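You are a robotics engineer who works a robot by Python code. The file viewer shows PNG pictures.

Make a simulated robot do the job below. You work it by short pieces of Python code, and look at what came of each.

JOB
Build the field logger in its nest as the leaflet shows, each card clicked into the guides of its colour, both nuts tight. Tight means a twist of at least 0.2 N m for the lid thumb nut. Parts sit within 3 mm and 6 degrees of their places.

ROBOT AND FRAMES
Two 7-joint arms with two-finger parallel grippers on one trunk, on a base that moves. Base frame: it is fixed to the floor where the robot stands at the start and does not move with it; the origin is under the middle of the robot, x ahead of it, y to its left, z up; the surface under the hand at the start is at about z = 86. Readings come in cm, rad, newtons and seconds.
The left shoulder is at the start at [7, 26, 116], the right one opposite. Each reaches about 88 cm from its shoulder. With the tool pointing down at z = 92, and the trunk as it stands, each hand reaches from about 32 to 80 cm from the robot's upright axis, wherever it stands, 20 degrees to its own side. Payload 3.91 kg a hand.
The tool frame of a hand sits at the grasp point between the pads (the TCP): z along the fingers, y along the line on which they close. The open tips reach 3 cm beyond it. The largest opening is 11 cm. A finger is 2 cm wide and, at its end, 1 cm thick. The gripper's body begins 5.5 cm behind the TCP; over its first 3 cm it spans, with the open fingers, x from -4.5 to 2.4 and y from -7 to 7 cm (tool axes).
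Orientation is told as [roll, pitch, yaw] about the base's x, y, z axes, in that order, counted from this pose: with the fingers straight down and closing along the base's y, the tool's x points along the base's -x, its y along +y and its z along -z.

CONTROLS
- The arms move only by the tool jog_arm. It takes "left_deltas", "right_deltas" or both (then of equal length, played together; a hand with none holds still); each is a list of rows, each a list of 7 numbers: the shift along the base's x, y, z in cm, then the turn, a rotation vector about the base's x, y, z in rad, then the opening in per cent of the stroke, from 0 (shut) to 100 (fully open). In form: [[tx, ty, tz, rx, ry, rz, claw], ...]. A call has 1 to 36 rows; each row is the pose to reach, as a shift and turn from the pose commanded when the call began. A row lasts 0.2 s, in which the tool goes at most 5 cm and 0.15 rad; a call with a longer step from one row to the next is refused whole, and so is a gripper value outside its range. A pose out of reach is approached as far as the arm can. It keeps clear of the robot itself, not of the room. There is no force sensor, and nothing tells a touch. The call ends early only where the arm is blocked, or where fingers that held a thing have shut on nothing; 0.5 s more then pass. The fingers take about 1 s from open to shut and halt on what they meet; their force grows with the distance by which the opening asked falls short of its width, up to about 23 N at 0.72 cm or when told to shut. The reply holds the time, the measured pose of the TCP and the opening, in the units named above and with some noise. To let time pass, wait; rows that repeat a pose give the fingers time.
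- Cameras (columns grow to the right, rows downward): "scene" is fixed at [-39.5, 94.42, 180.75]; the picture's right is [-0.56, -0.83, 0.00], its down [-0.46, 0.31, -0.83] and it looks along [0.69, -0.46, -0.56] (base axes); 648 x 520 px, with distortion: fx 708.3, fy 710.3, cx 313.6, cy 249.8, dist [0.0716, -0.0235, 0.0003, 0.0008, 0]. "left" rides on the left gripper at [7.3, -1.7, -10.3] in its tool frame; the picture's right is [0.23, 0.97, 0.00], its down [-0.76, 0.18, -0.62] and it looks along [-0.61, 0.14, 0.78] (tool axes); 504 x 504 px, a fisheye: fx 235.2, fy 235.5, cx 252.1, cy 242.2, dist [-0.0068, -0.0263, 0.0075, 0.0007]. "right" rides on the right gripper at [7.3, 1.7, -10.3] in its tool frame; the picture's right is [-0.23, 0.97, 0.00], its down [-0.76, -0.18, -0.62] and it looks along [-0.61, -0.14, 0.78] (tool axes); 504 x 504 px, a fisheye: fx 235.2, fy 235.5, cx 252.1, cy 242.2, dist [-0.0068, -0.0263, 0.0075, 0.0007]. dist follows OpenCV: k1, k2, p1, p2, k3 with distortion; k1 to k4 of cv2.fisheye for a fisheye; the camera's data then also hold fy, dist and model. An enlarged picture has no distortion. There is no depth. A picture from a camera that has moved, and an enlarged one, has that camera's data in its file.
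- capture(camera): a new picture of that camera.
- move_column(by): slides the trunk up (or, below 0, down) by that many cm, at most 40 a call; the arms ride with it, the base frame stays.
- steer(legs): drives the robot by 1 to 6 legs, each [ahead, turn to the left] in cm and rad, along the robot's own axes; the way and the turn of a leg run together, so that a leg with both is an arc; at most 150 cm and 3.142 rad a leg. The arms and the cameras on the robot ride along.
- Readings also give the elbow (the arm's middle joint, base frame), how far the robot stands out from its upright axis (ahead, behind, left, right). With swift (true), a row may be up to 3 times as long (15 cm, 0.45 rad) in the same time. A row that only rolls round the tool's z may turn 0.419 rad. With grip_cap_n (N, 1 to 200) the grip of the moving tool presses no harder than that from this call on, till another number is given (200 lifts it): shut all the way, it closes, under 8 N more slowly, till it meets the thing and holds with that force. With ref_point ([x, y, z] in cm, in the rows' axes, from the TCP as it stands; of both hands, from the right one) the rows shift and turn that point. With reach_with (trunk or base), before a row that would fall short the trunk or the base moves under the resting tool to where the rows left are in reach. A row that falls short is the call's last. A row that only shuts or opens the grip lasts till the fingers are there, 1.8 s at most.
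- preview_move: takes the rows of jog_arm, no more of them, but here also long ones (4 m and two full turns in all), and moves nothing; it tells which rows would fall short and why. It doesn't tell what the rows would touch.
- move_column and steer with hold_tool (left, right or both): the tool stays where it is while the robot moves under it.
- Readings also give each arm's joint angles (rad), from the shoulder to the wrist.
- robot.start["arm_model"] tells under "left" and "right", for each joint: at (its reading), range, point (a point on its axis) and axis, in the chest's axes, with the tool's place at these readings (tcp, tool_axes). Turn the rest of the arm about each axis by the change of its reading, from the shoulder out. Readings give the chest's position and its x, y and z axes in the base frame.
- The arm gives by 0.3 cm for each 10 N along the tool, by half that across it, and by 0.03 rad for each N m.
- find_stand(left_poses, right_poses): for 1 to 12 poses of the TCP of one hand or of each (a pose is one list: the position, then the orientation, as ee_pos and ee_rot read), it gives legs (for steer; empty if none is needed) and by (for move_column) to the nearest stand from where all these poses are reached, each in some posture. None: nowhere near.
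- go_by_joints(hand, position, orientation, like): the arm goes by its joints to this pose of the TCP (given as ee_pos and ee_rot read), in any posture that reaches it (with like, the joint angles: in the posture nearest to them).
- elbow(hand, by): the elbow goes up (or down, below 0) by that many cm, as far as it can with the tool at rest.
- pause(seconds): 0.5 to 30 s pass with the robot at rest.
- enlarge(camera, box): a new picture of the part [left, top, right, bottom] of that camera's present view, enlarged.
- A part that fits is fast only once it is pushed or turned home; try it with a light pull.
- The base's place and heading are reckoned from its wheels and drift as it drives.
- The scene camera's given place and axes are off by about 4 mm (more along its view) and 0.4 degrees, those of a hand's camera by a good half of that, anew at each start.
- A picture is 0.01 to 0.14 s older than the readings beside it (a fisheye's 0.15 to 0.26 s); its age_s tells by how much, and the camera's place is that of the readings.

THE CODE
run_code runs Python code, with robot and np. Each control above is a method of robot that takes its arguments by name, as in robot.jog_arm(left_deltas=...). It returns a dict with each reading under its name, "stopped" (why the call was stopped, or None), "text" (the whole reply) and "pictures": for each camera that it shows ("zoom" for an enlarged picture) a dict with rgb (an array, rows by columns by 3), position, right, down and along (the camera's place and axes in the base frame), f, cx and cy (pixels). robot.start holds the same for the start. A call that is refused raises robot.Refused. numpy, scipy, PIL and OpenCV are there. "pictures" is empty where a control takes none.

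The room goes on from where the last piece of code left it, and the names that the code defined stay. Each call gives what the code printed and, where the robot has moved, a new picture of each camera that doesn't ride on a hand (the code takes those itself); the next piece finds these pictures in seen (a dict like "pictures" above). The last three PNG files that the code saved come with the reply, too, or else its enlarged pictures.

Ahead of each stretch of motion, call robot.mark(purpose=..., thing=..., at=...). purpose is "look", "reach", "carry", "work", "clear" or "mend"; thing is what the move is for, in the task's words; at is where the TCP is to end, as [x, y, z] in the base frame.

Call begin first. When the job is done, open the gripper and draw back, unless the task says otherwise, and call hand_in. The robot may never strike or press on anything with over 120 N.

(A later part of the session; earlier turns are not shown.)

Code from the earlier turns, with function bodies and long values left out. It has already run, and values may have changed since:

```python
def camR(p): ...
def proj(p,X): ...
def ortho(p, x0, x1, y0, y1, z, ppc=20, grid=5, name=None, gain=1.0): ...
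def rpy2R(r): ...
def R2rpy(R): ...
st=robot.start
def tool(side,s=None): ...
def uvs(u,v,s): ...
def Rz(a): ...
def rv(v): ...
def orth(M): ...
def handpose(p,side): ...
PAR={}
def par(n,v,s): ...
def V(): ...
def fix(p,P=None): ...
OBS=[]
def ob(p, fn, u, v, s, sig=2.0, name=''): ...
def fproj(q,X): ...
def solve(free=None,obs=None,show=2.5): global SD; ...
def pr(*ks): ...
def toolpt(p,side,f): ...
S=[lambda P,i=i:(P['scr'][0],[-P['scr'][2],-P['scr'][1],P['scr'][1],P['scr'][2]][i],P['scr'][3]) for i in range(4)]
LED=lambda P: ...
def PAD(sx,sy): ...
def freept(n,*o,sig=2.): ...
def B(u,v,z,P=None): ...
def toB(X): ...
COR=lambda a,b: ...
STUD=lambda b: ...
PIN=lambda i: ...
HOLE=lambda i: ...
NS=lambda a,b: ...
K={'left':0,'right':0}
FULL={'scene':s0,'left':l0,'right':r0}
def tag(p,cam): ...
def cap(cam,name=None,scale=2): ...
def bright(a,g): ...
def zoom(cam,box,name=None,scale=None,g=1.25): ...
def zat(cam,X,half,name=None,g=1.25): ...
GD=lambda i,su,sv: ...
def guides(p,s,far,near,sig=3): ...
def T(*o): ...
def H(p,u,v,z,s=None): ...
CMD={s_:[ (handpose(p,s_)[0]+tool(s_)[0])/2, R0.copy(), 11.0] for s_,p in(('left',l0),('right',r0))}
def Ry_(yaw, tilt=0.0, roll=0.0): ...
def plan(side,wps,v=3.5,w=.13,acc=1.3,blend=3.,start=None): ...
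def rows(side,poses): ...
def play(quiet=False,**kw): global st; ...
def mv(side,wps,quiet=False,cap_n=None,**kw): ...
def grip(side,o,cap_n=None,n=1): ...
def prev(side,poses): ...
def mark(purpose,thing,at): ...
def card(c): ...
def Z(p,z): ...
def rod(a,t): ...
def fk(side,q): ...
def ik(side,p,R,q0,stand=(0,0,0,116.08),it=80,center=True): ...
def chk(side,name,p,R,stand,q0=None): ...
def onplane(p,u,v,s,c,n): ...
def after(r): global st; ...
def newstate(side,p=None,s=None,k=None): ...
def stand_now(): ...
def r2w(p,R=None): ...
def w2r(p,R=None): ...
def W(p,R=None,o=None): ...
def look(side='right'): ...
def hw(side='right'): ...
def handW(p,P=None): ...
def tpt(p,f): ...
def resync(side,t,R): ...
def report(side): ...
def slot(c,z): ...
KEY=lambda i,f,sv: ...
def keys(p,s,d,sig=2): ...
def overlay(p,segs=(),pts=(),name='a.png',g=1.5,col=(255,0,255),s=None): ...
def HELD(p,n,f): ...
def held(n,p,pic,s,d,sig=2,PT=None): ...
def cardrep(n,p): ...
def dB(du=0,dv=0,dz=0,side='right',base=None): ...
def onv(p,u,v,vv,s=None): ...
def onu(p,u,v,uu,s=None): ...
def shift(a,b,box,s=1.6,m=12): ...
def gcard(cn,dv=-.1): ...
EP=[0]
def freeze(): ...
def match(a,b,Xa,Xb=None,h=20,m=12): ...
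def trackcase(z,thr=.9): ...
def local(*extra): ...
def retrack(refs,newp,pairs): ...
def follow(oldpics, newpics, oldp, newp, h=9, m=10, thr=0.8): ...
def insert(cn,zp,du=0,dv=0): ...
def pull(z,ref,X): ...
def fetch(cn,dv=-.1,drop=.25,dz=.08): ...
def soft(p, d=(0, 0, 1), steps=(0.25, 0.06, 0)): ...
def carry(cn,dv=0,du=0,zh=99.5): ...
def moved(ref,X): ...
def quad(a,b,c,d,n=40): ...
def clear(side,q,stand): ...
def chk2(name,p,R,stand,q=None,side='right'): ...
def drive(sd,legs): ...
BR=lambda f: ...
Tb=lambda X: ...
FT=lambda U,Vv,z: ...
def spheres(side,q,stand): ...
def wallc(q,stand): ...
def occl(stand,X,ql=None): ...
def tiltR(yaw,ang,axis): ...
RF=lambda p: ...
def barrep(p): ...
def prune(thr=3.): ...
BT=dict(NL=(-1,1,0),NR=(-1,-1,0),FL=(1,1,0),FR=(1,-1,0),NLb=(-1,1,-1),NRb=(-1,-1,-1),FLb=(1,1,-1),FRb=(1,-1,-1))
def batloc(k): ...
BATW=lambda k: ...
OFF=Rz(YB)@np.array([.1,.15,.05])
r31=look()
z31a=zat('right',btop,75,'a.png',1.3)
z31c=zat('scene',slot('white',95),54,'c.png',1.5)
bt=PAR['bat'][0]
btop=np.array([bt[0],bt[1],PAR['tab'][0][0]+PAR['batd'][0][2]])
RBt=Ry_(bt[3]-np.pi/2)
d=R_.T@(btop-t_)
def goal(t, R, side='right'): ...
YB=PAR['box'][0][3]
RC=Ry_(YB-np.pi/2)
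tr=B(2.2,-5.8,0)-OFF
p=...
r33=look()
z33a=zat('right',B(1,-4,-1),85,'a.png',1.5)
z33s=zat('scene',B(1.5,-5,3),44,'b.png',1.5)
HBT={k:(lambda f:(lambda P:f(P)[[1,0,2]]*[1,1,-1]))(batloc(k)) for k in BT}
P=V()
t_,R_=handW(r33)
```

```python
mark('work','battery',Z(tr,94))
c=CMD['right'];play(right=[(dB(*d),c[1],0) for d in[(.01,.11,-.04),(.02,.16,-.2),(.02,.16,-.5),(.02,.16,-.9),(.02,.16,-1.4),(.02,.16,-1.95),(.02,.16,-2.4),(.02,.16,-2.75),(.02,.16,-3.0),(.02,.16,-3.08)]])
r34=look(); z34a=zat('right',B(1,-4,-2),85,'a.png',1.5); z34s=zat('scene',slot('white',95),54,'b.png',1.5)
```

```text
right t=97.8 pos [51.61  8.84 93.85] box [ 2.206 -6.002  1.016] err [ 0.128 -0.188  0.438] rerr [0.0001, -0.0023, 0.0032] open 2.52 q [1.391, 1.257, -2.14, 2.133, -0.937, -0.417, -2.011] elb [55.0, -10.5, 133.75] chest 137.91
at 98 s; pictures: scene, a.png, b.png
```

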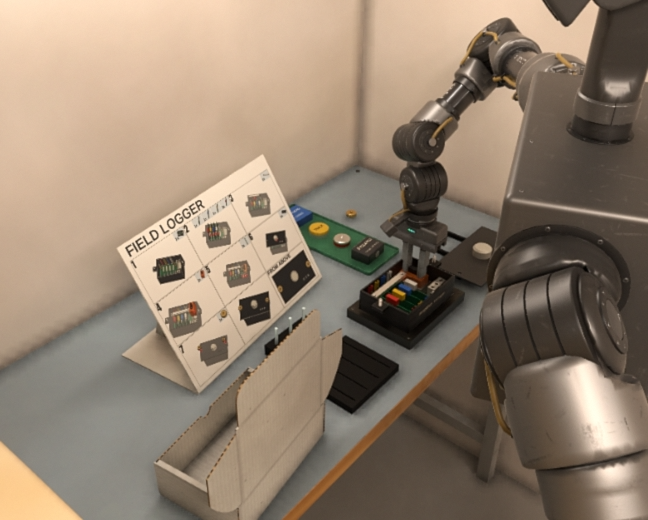

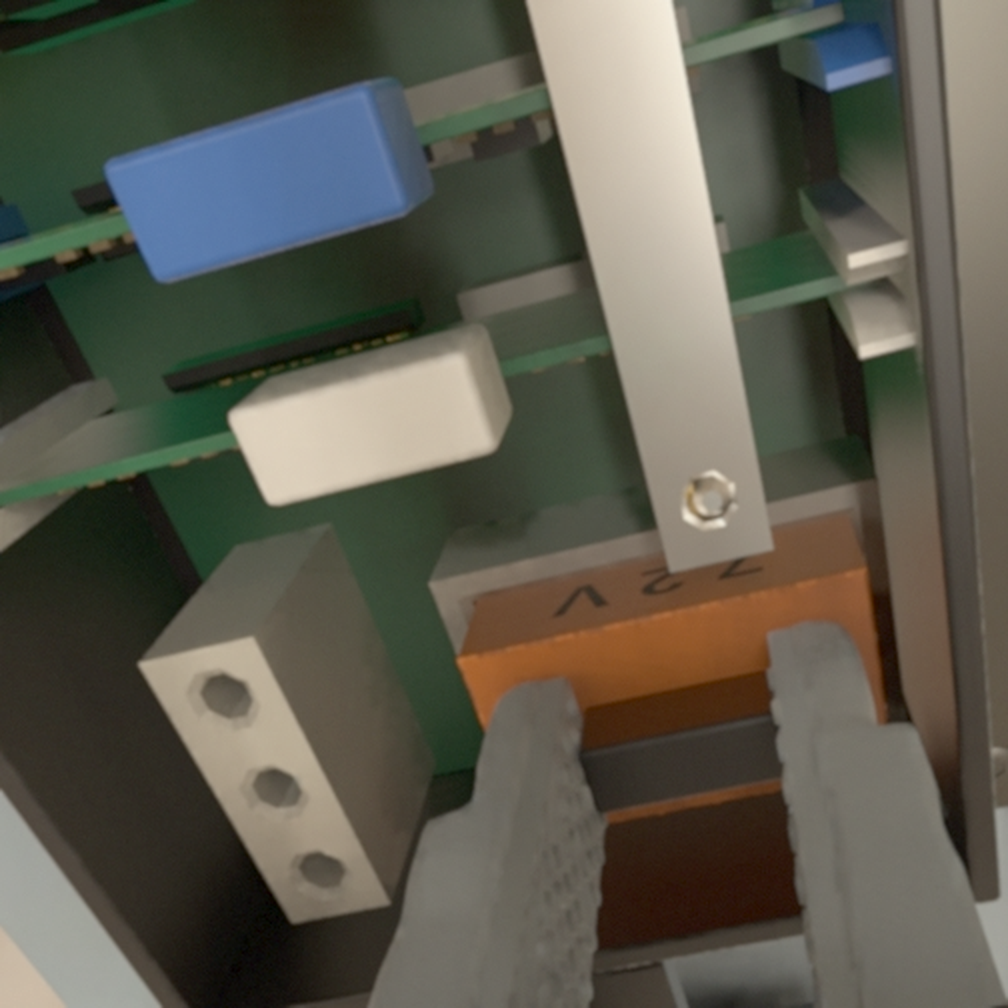

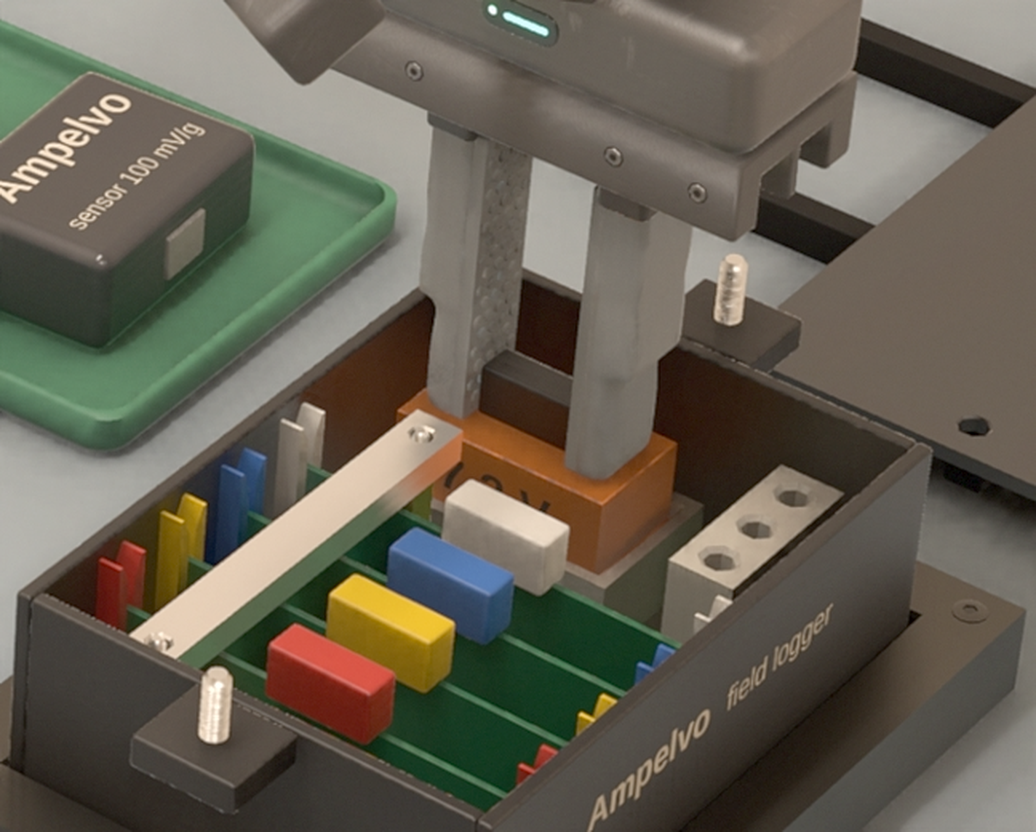

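```python
c=CMD['right'];play(right=[(dB(0,0,-.28),c[1],0),(dB(0,0,-.3),c[1],0)])
zz=zat('scene',slot('white',95),54);X=B(-.5,-5.8,-2.3);uv,mx=match(z34s,zz,X,h=14);print('battery moved px',uv-proj(fix(zz),X)[0],mx, 'top',onv(z34s,601,503,-4.3))
freeze()
OFF=Rz(YB)@np.array([.1,.1,.05])
Vax=Rz(YB)[:,1]
def pipe_hover(n,z=95.9): return Z(PAR[n][0]+.35*Vax,z)-OFF
s=dB(0,0,.65); h=pipe_hover('p1')
p=[(s,c[1],0),(s,c[1],3.4)]+soft(plan('right',[(Z(s,99.3),None,3.4),W(Z(h,99.3),RC,2.6),W(h,RC)],blend=[2.4,1.7],v=3.5,acc=.9,start=(s,c[1],3.4)))
prev('right',p+[W(Z(h,94),RC,0),W(Z(h,101.8),RC,0),W(B(-3.6,-3,8.6),RC,0),W(B(-3.6,-6.6,7.5),RC,0),W(B(-3.6,-6.6,2.2),RC,0)])
mark('reach','light pipe',Z(h,94))
play(right=p)
r35=look(); z35a=zat('right',PAR['p1'][0]+2.5*Vax,85,'a.png',1.4); z35s=zat('scene',Z(PAR['p1'][0],97),55,'b.png',1.4)
```

```text
right t=98.3 pos [51.61  8.84 93.85] box [ 2.206 -6.002  1.016] err [ 0.128 -0.189  0.738] rerr [0.0001, -0.0023, 0.0032] open 2.52 q [1.389, 1.257, -2.14, 2.129, -0.935, -0.417, -2.012] elb [55.0, -10.5, 133.75] chest 137.93
battery moved px [0.013 0.009] 0.9866940975189209 top [-0.397 -4.3   -1.862]
every row is in reach
right t=102.4 pos [53.03 35.97 95.73] box [11.227 19.624  2.883] err [-0.071 -0.046 -0.125] rerr [0.0001, -0.0023, 0.0032] open 2.64 q [1.459, 0.546, -1.984, 1.759, -1.122, -0.182, -1.571] elb [59.2, 15.99, 133.06] chest 138.03
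at 102 s; pictures: scene, a.png, b.png
```

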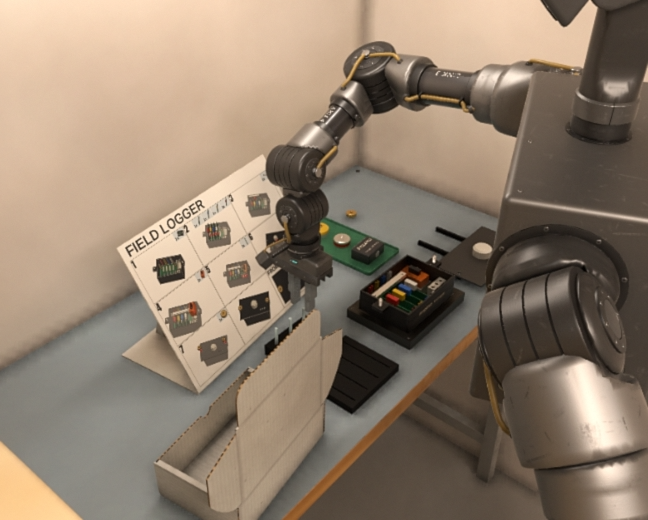

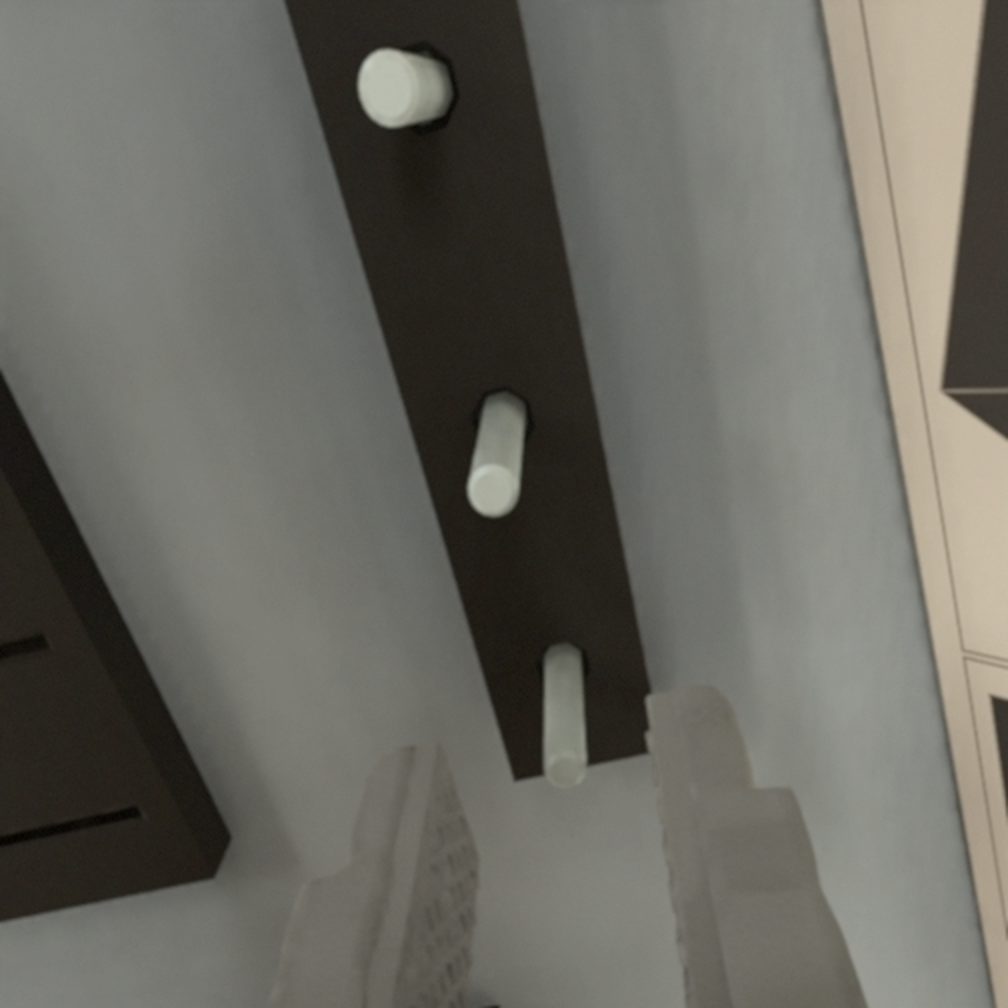

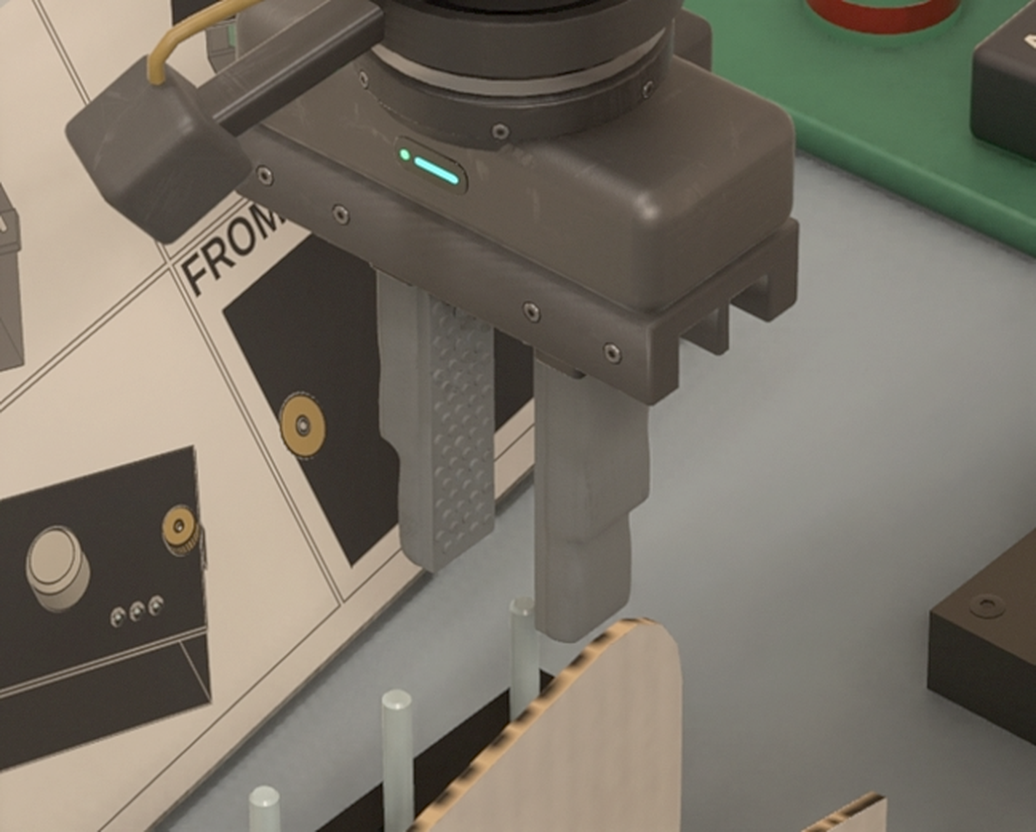

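```python
def toolobs(z,p,L):
    for f,uv in zip([S[0],S[1],S[2],S[3],LED],L):
        if uv: ob(z,tpt(p,f),*uv,1.6,2,'tool')
toolobs(z35s,r35,[(612,353),(532,312),(341,214),(265,175),(404.5,154.5)])
for n,uv in dict(p3=(386,88),p2=(492,491),p1=(566,770)).items(): ob(z35a,n,*uv,2)
local();t_,R_=handW(r35);d=R_.T@(PAR['p1'][0]-t_);print('pipe top in tool',d,R2rpy(R_),'hand-cmd',(t_-r2w(CMD['right'][0])[0])@Rz(YB))
print('dia',np.linalg.norm(H(z35a,466,488,92.05)-H(z35a,520,488,92.05)))
if abs(d[1])<.5 and abs(d[0]+.35)<.5:
    p=soft(plan('right',[goal(PAR['p1'][0]+.3*Vax+[0,0,1.7],RC)],v=1.0,acc=.4),steps=(.15,0)); p.append((p[-1][0],p[-1][1],0))
    play(right=p); GP=CMD['right'][0].copy(); RP=CMD['right'][1].copy()
    r36=look(); z36a=zat('right',PAR['p1'][0]+2.5*Vax,85,'a.png',1.4); z36s=zat('scene',Z(PAR['p1'][0],97),55,'b.png',1.4)
```

```text
rms 0.6710341641695945
case moved [ 0.052  0.031 -0.001] -0.0013
pipe top in tool [-0.33   0.022  3.819] [ 0.003 -0.001 -1.288] hand-cmd [0.066 0.081 0.115]
dia 0.6664535166523031
right t=104.4 pos [53.4  36.04 93.73] box [11.602 19.586  0.883] err [ 0.259  0.044 -0.007] rerr [0.0044, 0.0024, 0.0055] open 0.49 q [1.417, 0.539, -1.993, 1.707, -1.084, -0.192, -1.618] elb [58.95, 16.05, 131.57] chest 138.03
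at 104 s; pictures: scene, a.png, b.png
```

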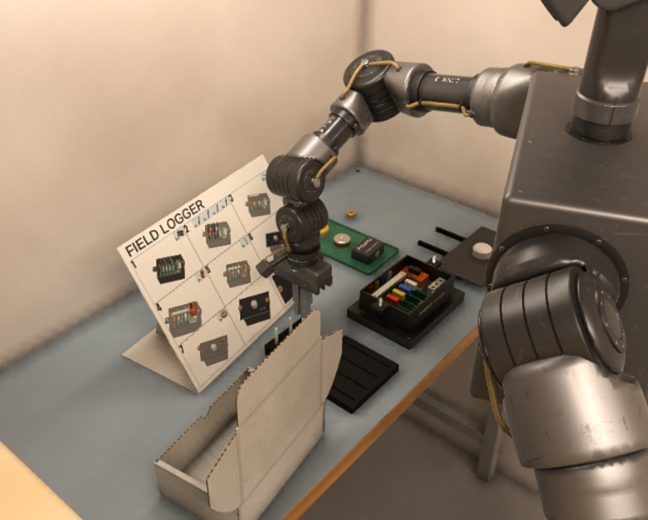

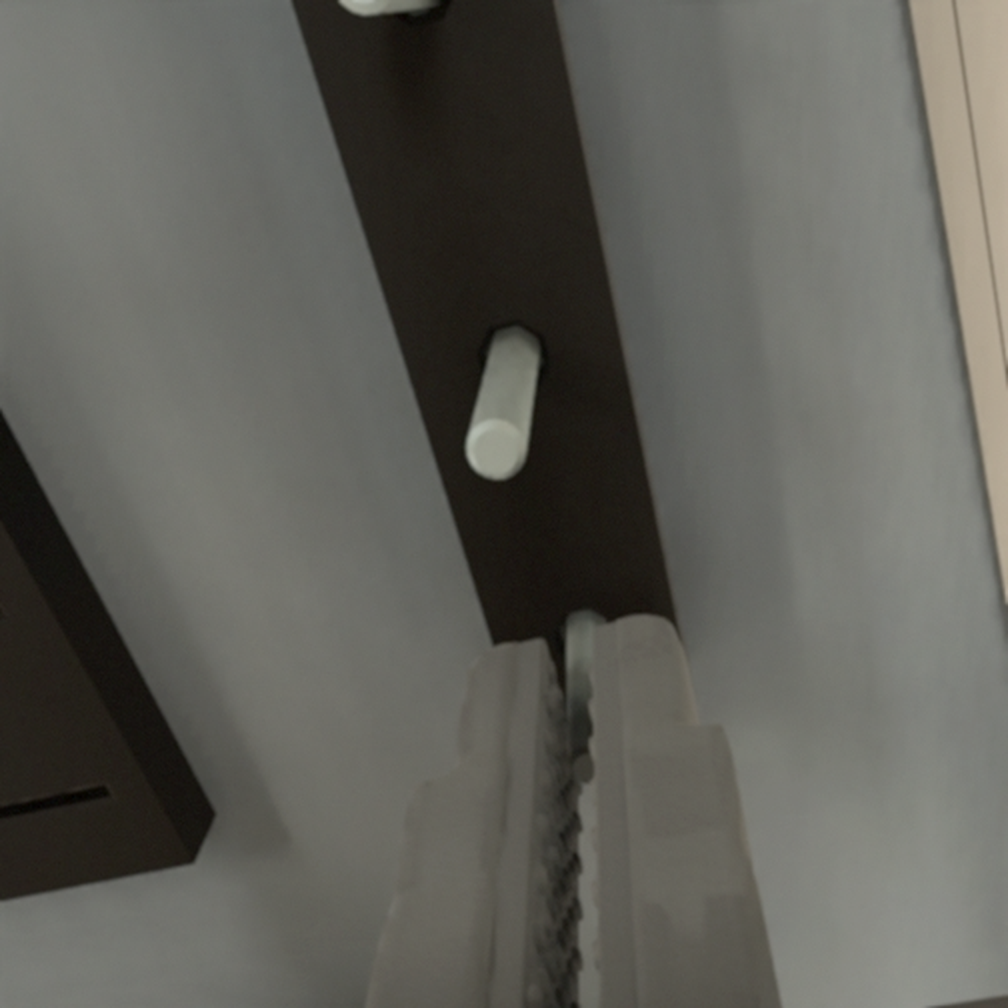

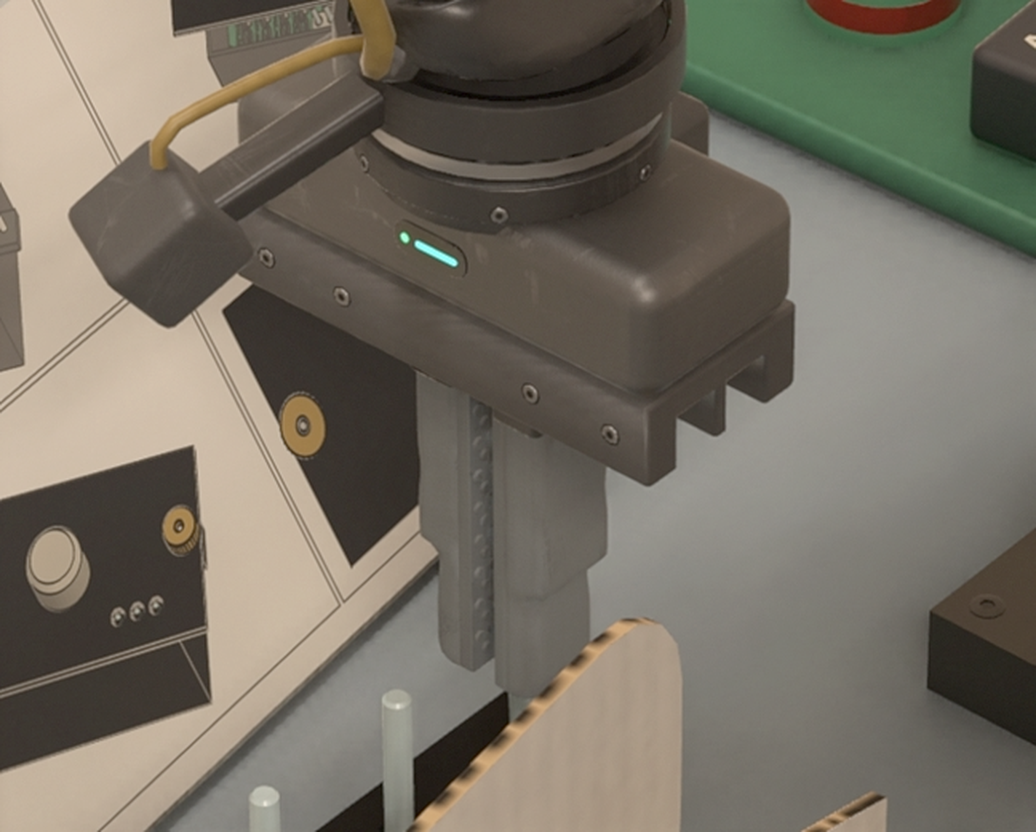

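```python
freeze()
def carry_pipe(i,zh=99.4,du=0,dv=0):
    g=CMD['right'][0]; h=Z(HOLE(i)(V())+(.3+dv)*Vax+du*Rz(YB)[:,0],zh)-OFF
    p=soft(plan('right',[(Z(g,101.6),None,0),W(Z(h,101.6)),W(h)],blend=[3.5,1.1],v=3.3,acc=.7))
    mark('carry','light pipe',Z(h,95))
    play(right=p)
OFF=Rz(YB)@np.array([.1,.05,.08])
carry_pipe(2)
r37=look(); z37a=zat('right',HOLE(1)(V())+[0,0,.5],45,'a.png',1.5); z37s=zat('scene',HOLE(2)(V())+[0,0,3],24,'b.png',1.4); z37t=zat('scene',HOLE(2)(V())+[0,0,7.5],50,'c.png',1.4)
```

```text
right t=108.2 pos [46.26  6.42 99.23] box [-3.611 -6.81   6.396] err [ 0.105 -0.092 -0.083] rerr [0.0044, 0.0024, 0.0055] open 0.49 q [1.48, 1.391, -2.124, 2.421, -1.119, -0.473, -1.841] elb [52.3, -14.59, 135.4] chest 138.0
at 108 s; pictures: scene, a.png, b.png, c.png
```

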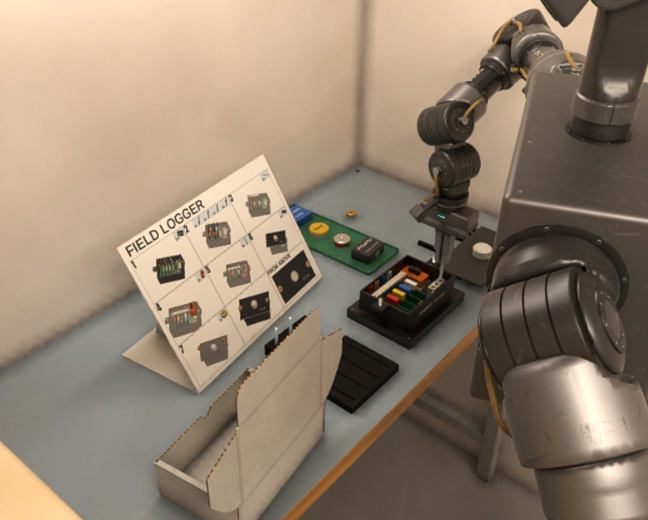

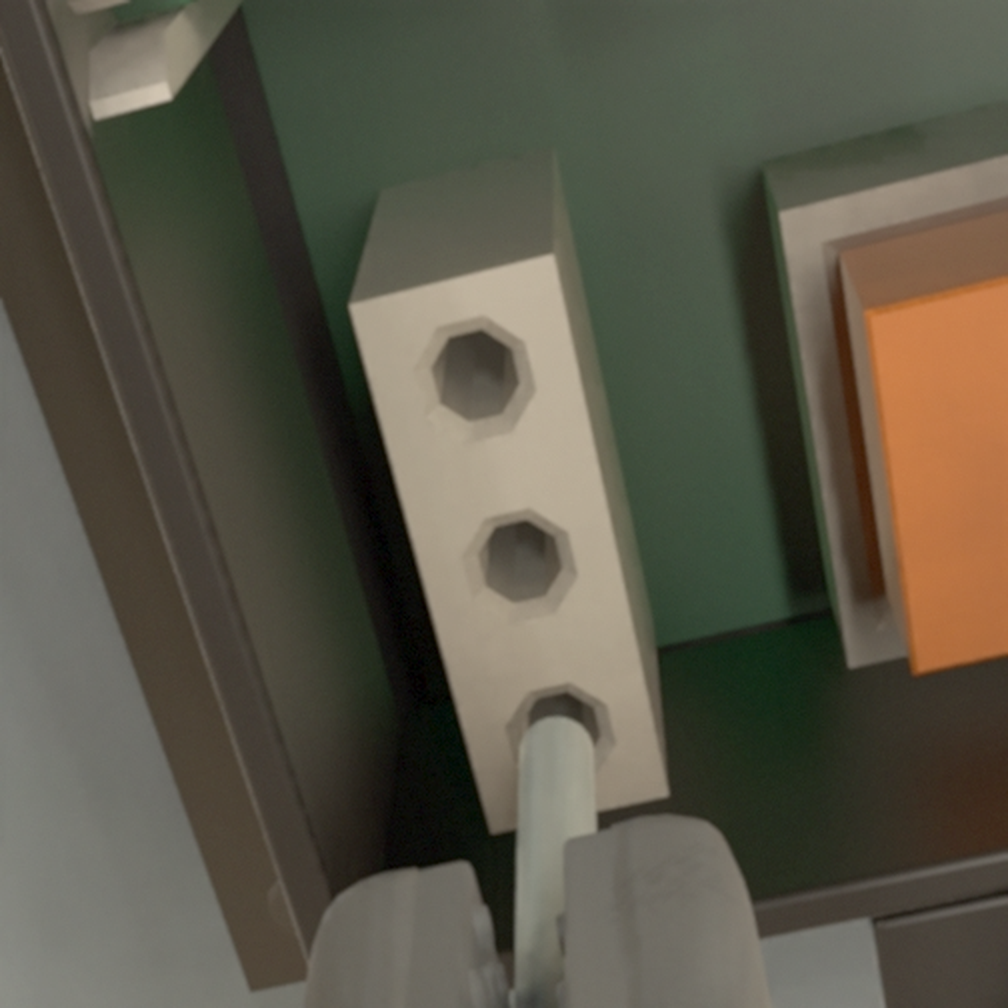

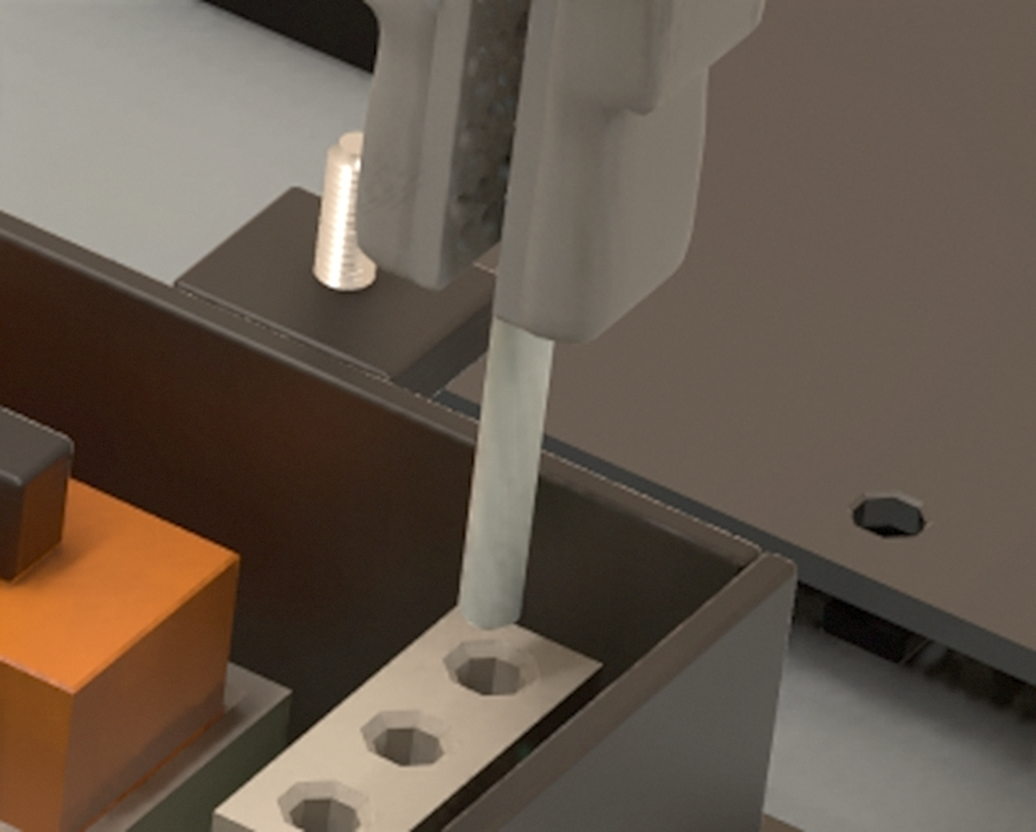

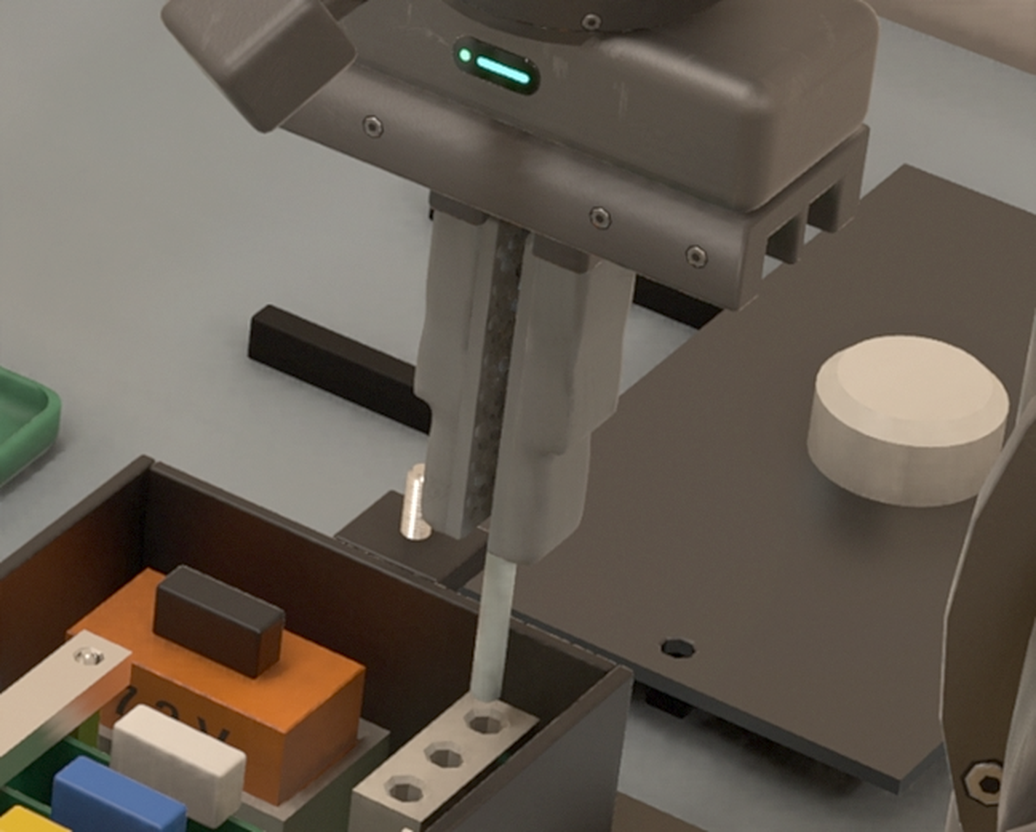

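```python
def pipefit(r,za,zs,zt,tl,ha,hs,tipa,tips,axs,i):
    toolobs(zt,r,tl)
    for j,uv in enumerate(ha):
        if uv: ob(za,HOLE(j),*uv,2)
    for j,uv in enumerate(hs):
        if uv: ob(zs,HOLE(j),*uv,1.6)
    trackcase(zat('scene',slot('white',95),54));local()
    X,e=T((za,*tipa,2),(zs,*tips,1.6));t_,R_=handW(r)
    print('tip-hole',toB(X)-toB(HOLE(i)(V())),e,'tip in tool',R_.T@(X-t_),'hand',toB(t_),R2rpy(R_))
    A=onplane(zs,*axs,1.6,t_,R_[:,1]);A2=onplane(zs,*tips,1.6,t_,R_[:,1]);print('axis in tool',R_.T@(A-t_),R_.T@(A2-t_),'lean',(toB(A)-toB(A2))/(A-A2)[2])
pipefit(r37,z37a,z37s,z37t,[(696,256),(600,217),(372,126),None,(465,55)],[(476,378),(521,563),(560,729)],[(324,809),(405,738),(492,669)],(557,750),(490,610),(519,345),2)
```

```text
case points ['studL', 'gRed', 'gYel', 'cNR', 'cFL', 'txt']
rms 1.1537344199958774
  big scene None cFL [-4.765  1.519]
case moved [ 0.035  0.032 -0.002] -0.002
tip-hole [-0.006  0.166  0.803] [0.013, 0.013] tip in tool [-0.322 -0.012  7.254] hand [-3.553 -6.496  6.454] [-0.004  0.006 -1.289]
axis in tool [-0.283 -0.     4.081] [-0.37  -0.     7.281] lean [0.004 0.021 1.   ]
at 108 s; pictures: 289_zoom.png
```

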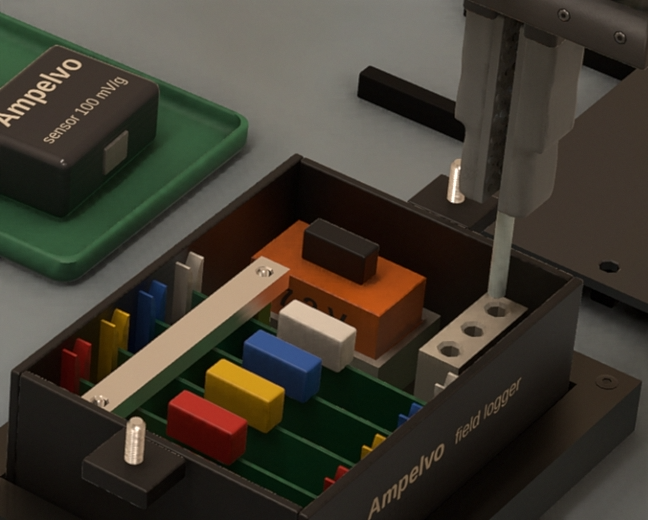

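```python
def slide(du,dv,dv2,zs):
    c=CMD['right'];n=len(zs)
    play(right=[(dB(du*(.7 if j==0 else 1),(dv*.7 if j==0 else dv+(dv2-dv)*max(0,(-z-1)/(-zs[-1]-1))),z),c[1],0) for j,z in enumerate(zs)])
mark('work','light pipe',HOLE(2)(V())+[0,0,3.6])
slide(0,-.15,-.19,[-.05,-.22,-.5,-.85,-1.3,-2,-2.8,-3.5,-4.05,-4.4,-4.55])
r38=look(); z38a=zat('right',HOLE(1)(V())+[0,0,.5],60,'a.png',1.5); z38s=zat('scene',HOLE(2)(V())+[0,0,3],24,'b.png',1.4)
```

```text
right t=110.6 pos [46.4   6.36 94.79] box [-3.469 -6.914  1.956] err [0.193 0.028 0.027] rerr [0.0044, 0.0024, 0.0055] open 0.49 q [1.335, 1.342, -2.15, 2.304, -0.939, -0.545, -1.97] elb [52.83, -13.49, 133.97] chest 138.01
at 111 s; pictures: scene, a.png, b.png
```

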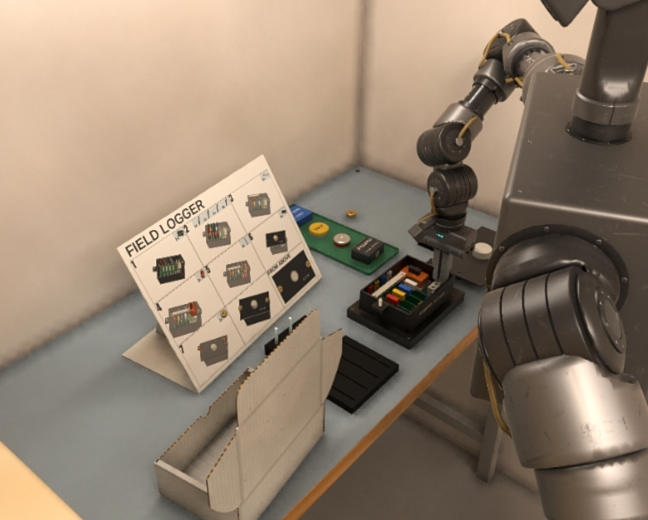

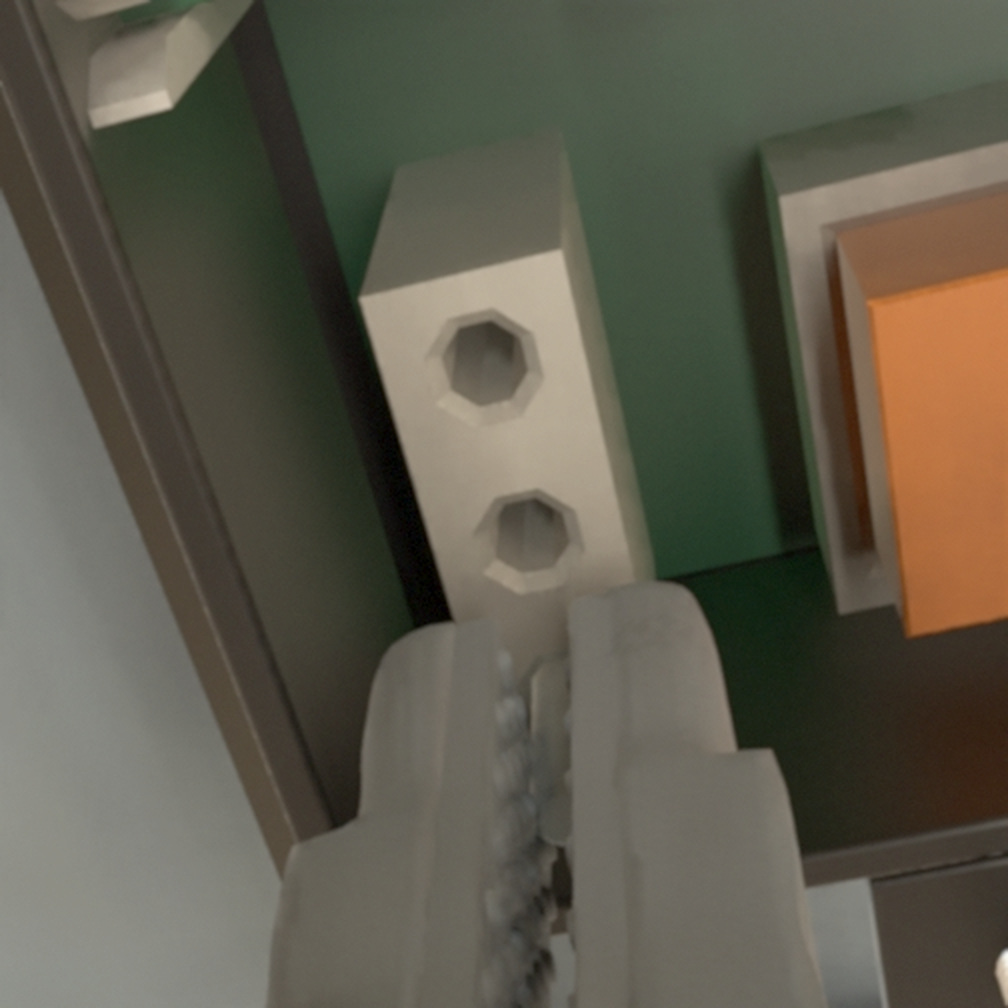

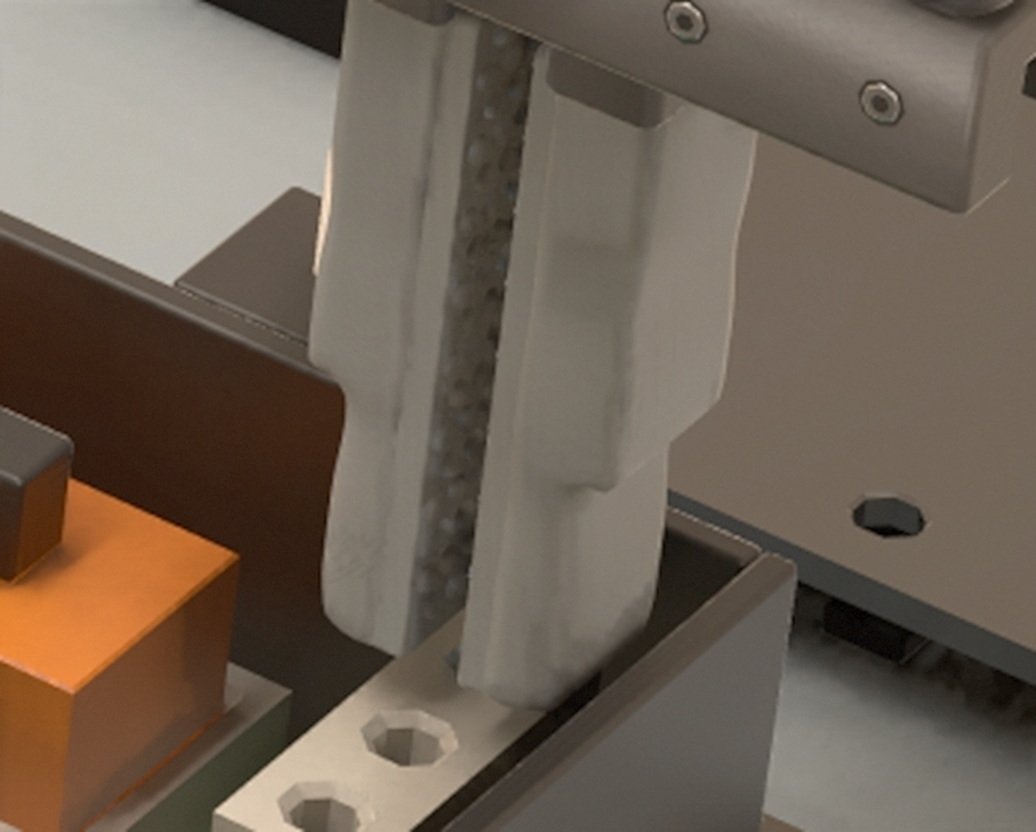

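```python
c=CMD['right'];play(right=[(dB(-.04,0,d),c[1],0) for d in(-.25,-.48,-.55)])
r39=look(); z39s=zat('scene',HOLE(2)(V())+[0,0,3],24,'b.png',1.4)
X=tpt(r38,S[0])(V());uv,mx=match(z38s,z39s,X,h=25,m=35);print((uv-proj(fix(z39s),X)[0]),mx,'px/cm',z39s['f']/152*.82,handpose(r39,'right')[0])
```

```text
right t=111.5 pos [46.23  6.3  94.76] box [-3.649 -6.923  1.926] err [ 0.062 -0.021  0.547] rerr [0.0046, -0.0017, 0.0045] open 0.5 q [1.326, 1.344, -2.15, 2.297, -0.925, -0.55, -1.984] elb [52.69, -13.4, 133.4] chest 137.98
[ 1.939 11.308] 0.9802150130271912 px/cm 51.166381578947366 [46.292  6.387 94.691]
at 111 s; pictures: scene, b.png
```

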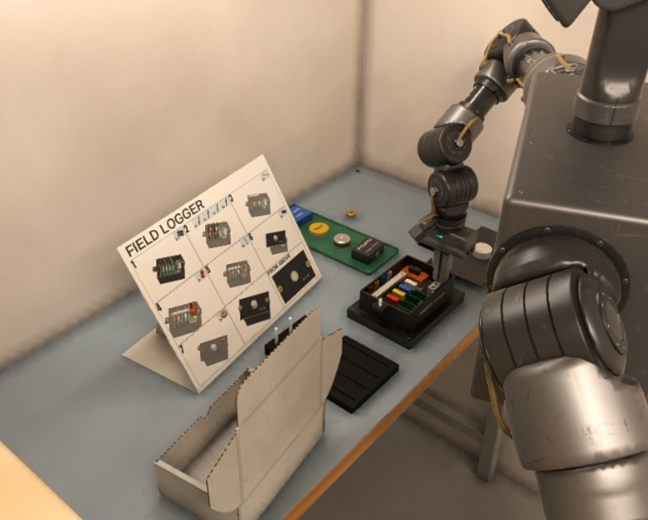

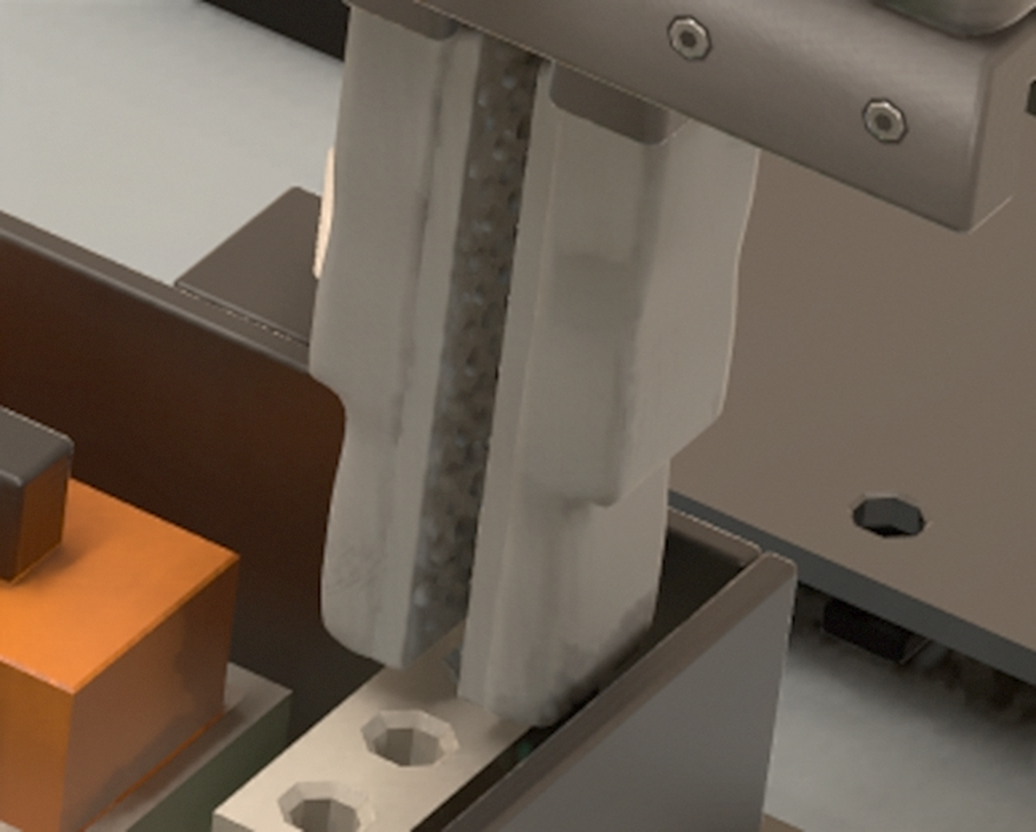

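```python
def fetch_pipe(n):
    c=CMD['right']; s=dB(0,0,.4); d=toB(PAR[n][0])-toB(PAR['p1'][0]); g=dB(d[0]-.04,d[1],.04,base=GP)
    p=[(s,c[1],0),(s,c[1],1.25)]+soft(plan('right',[(s+[0,0,2],None,1.25),(Z(s,99.),None,2.4),(Z(g,99.),),(g,)],blend=[0,1.2,2.4],v=3.5,acc=.8,start=(s,c[1],1.25)),steps=(.2,0))
    p.append((g,c[1],0)); mark('reach','light pipe',Z(PAR[n][0],93.85)); play(right=p)
def pipepics(i):
    r=look(); return r,zat('right',HOLE(max(i-1,0))(V())+[0,0,.5],45,'a.png',1.5),zat('scene',HOLE(i)(V())+[0,0,3],24,'b.png',1.4),zat('scene',HOLE(i)(V())+[0,0,7.5],50,'c.png',1.4)
freeze()
fetch_pipe('p2')
if .4<st['right_opening']<.7:
    carry_pipe(1,99.3,0,-.1); r40,z40a,z40s,z40t=pipepics(1)
```

```text
right t=116.9 pos [52.1  39.71 93.83] box [11.391 23.482  0.982] err [ 0.146 -0.097  0.051] rerr [0.0005, -0.0019, 0.0055] open 0.49 q [1.389, 0.443, -1.934, 1.627, -1.136, -0.185, -1.592] elb [58.03, 19.32, 130.64] chest 138.08
right t=120.9 pos [45.87  7.78 99.08] box [-3.579 -5.399  6.245] err [ 0.129 -0.058 -0.134] rerr [-0.0001, 0.0, 0.0055] open 0.49 q [1.459, 1.332, -2.112, 2.433, -1.131, -0.492, -1.768] elb [53.55, -12.75, 135.14] chest 137.82
at 121 s; pictures: scene, a.png, b.png, c.png
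```

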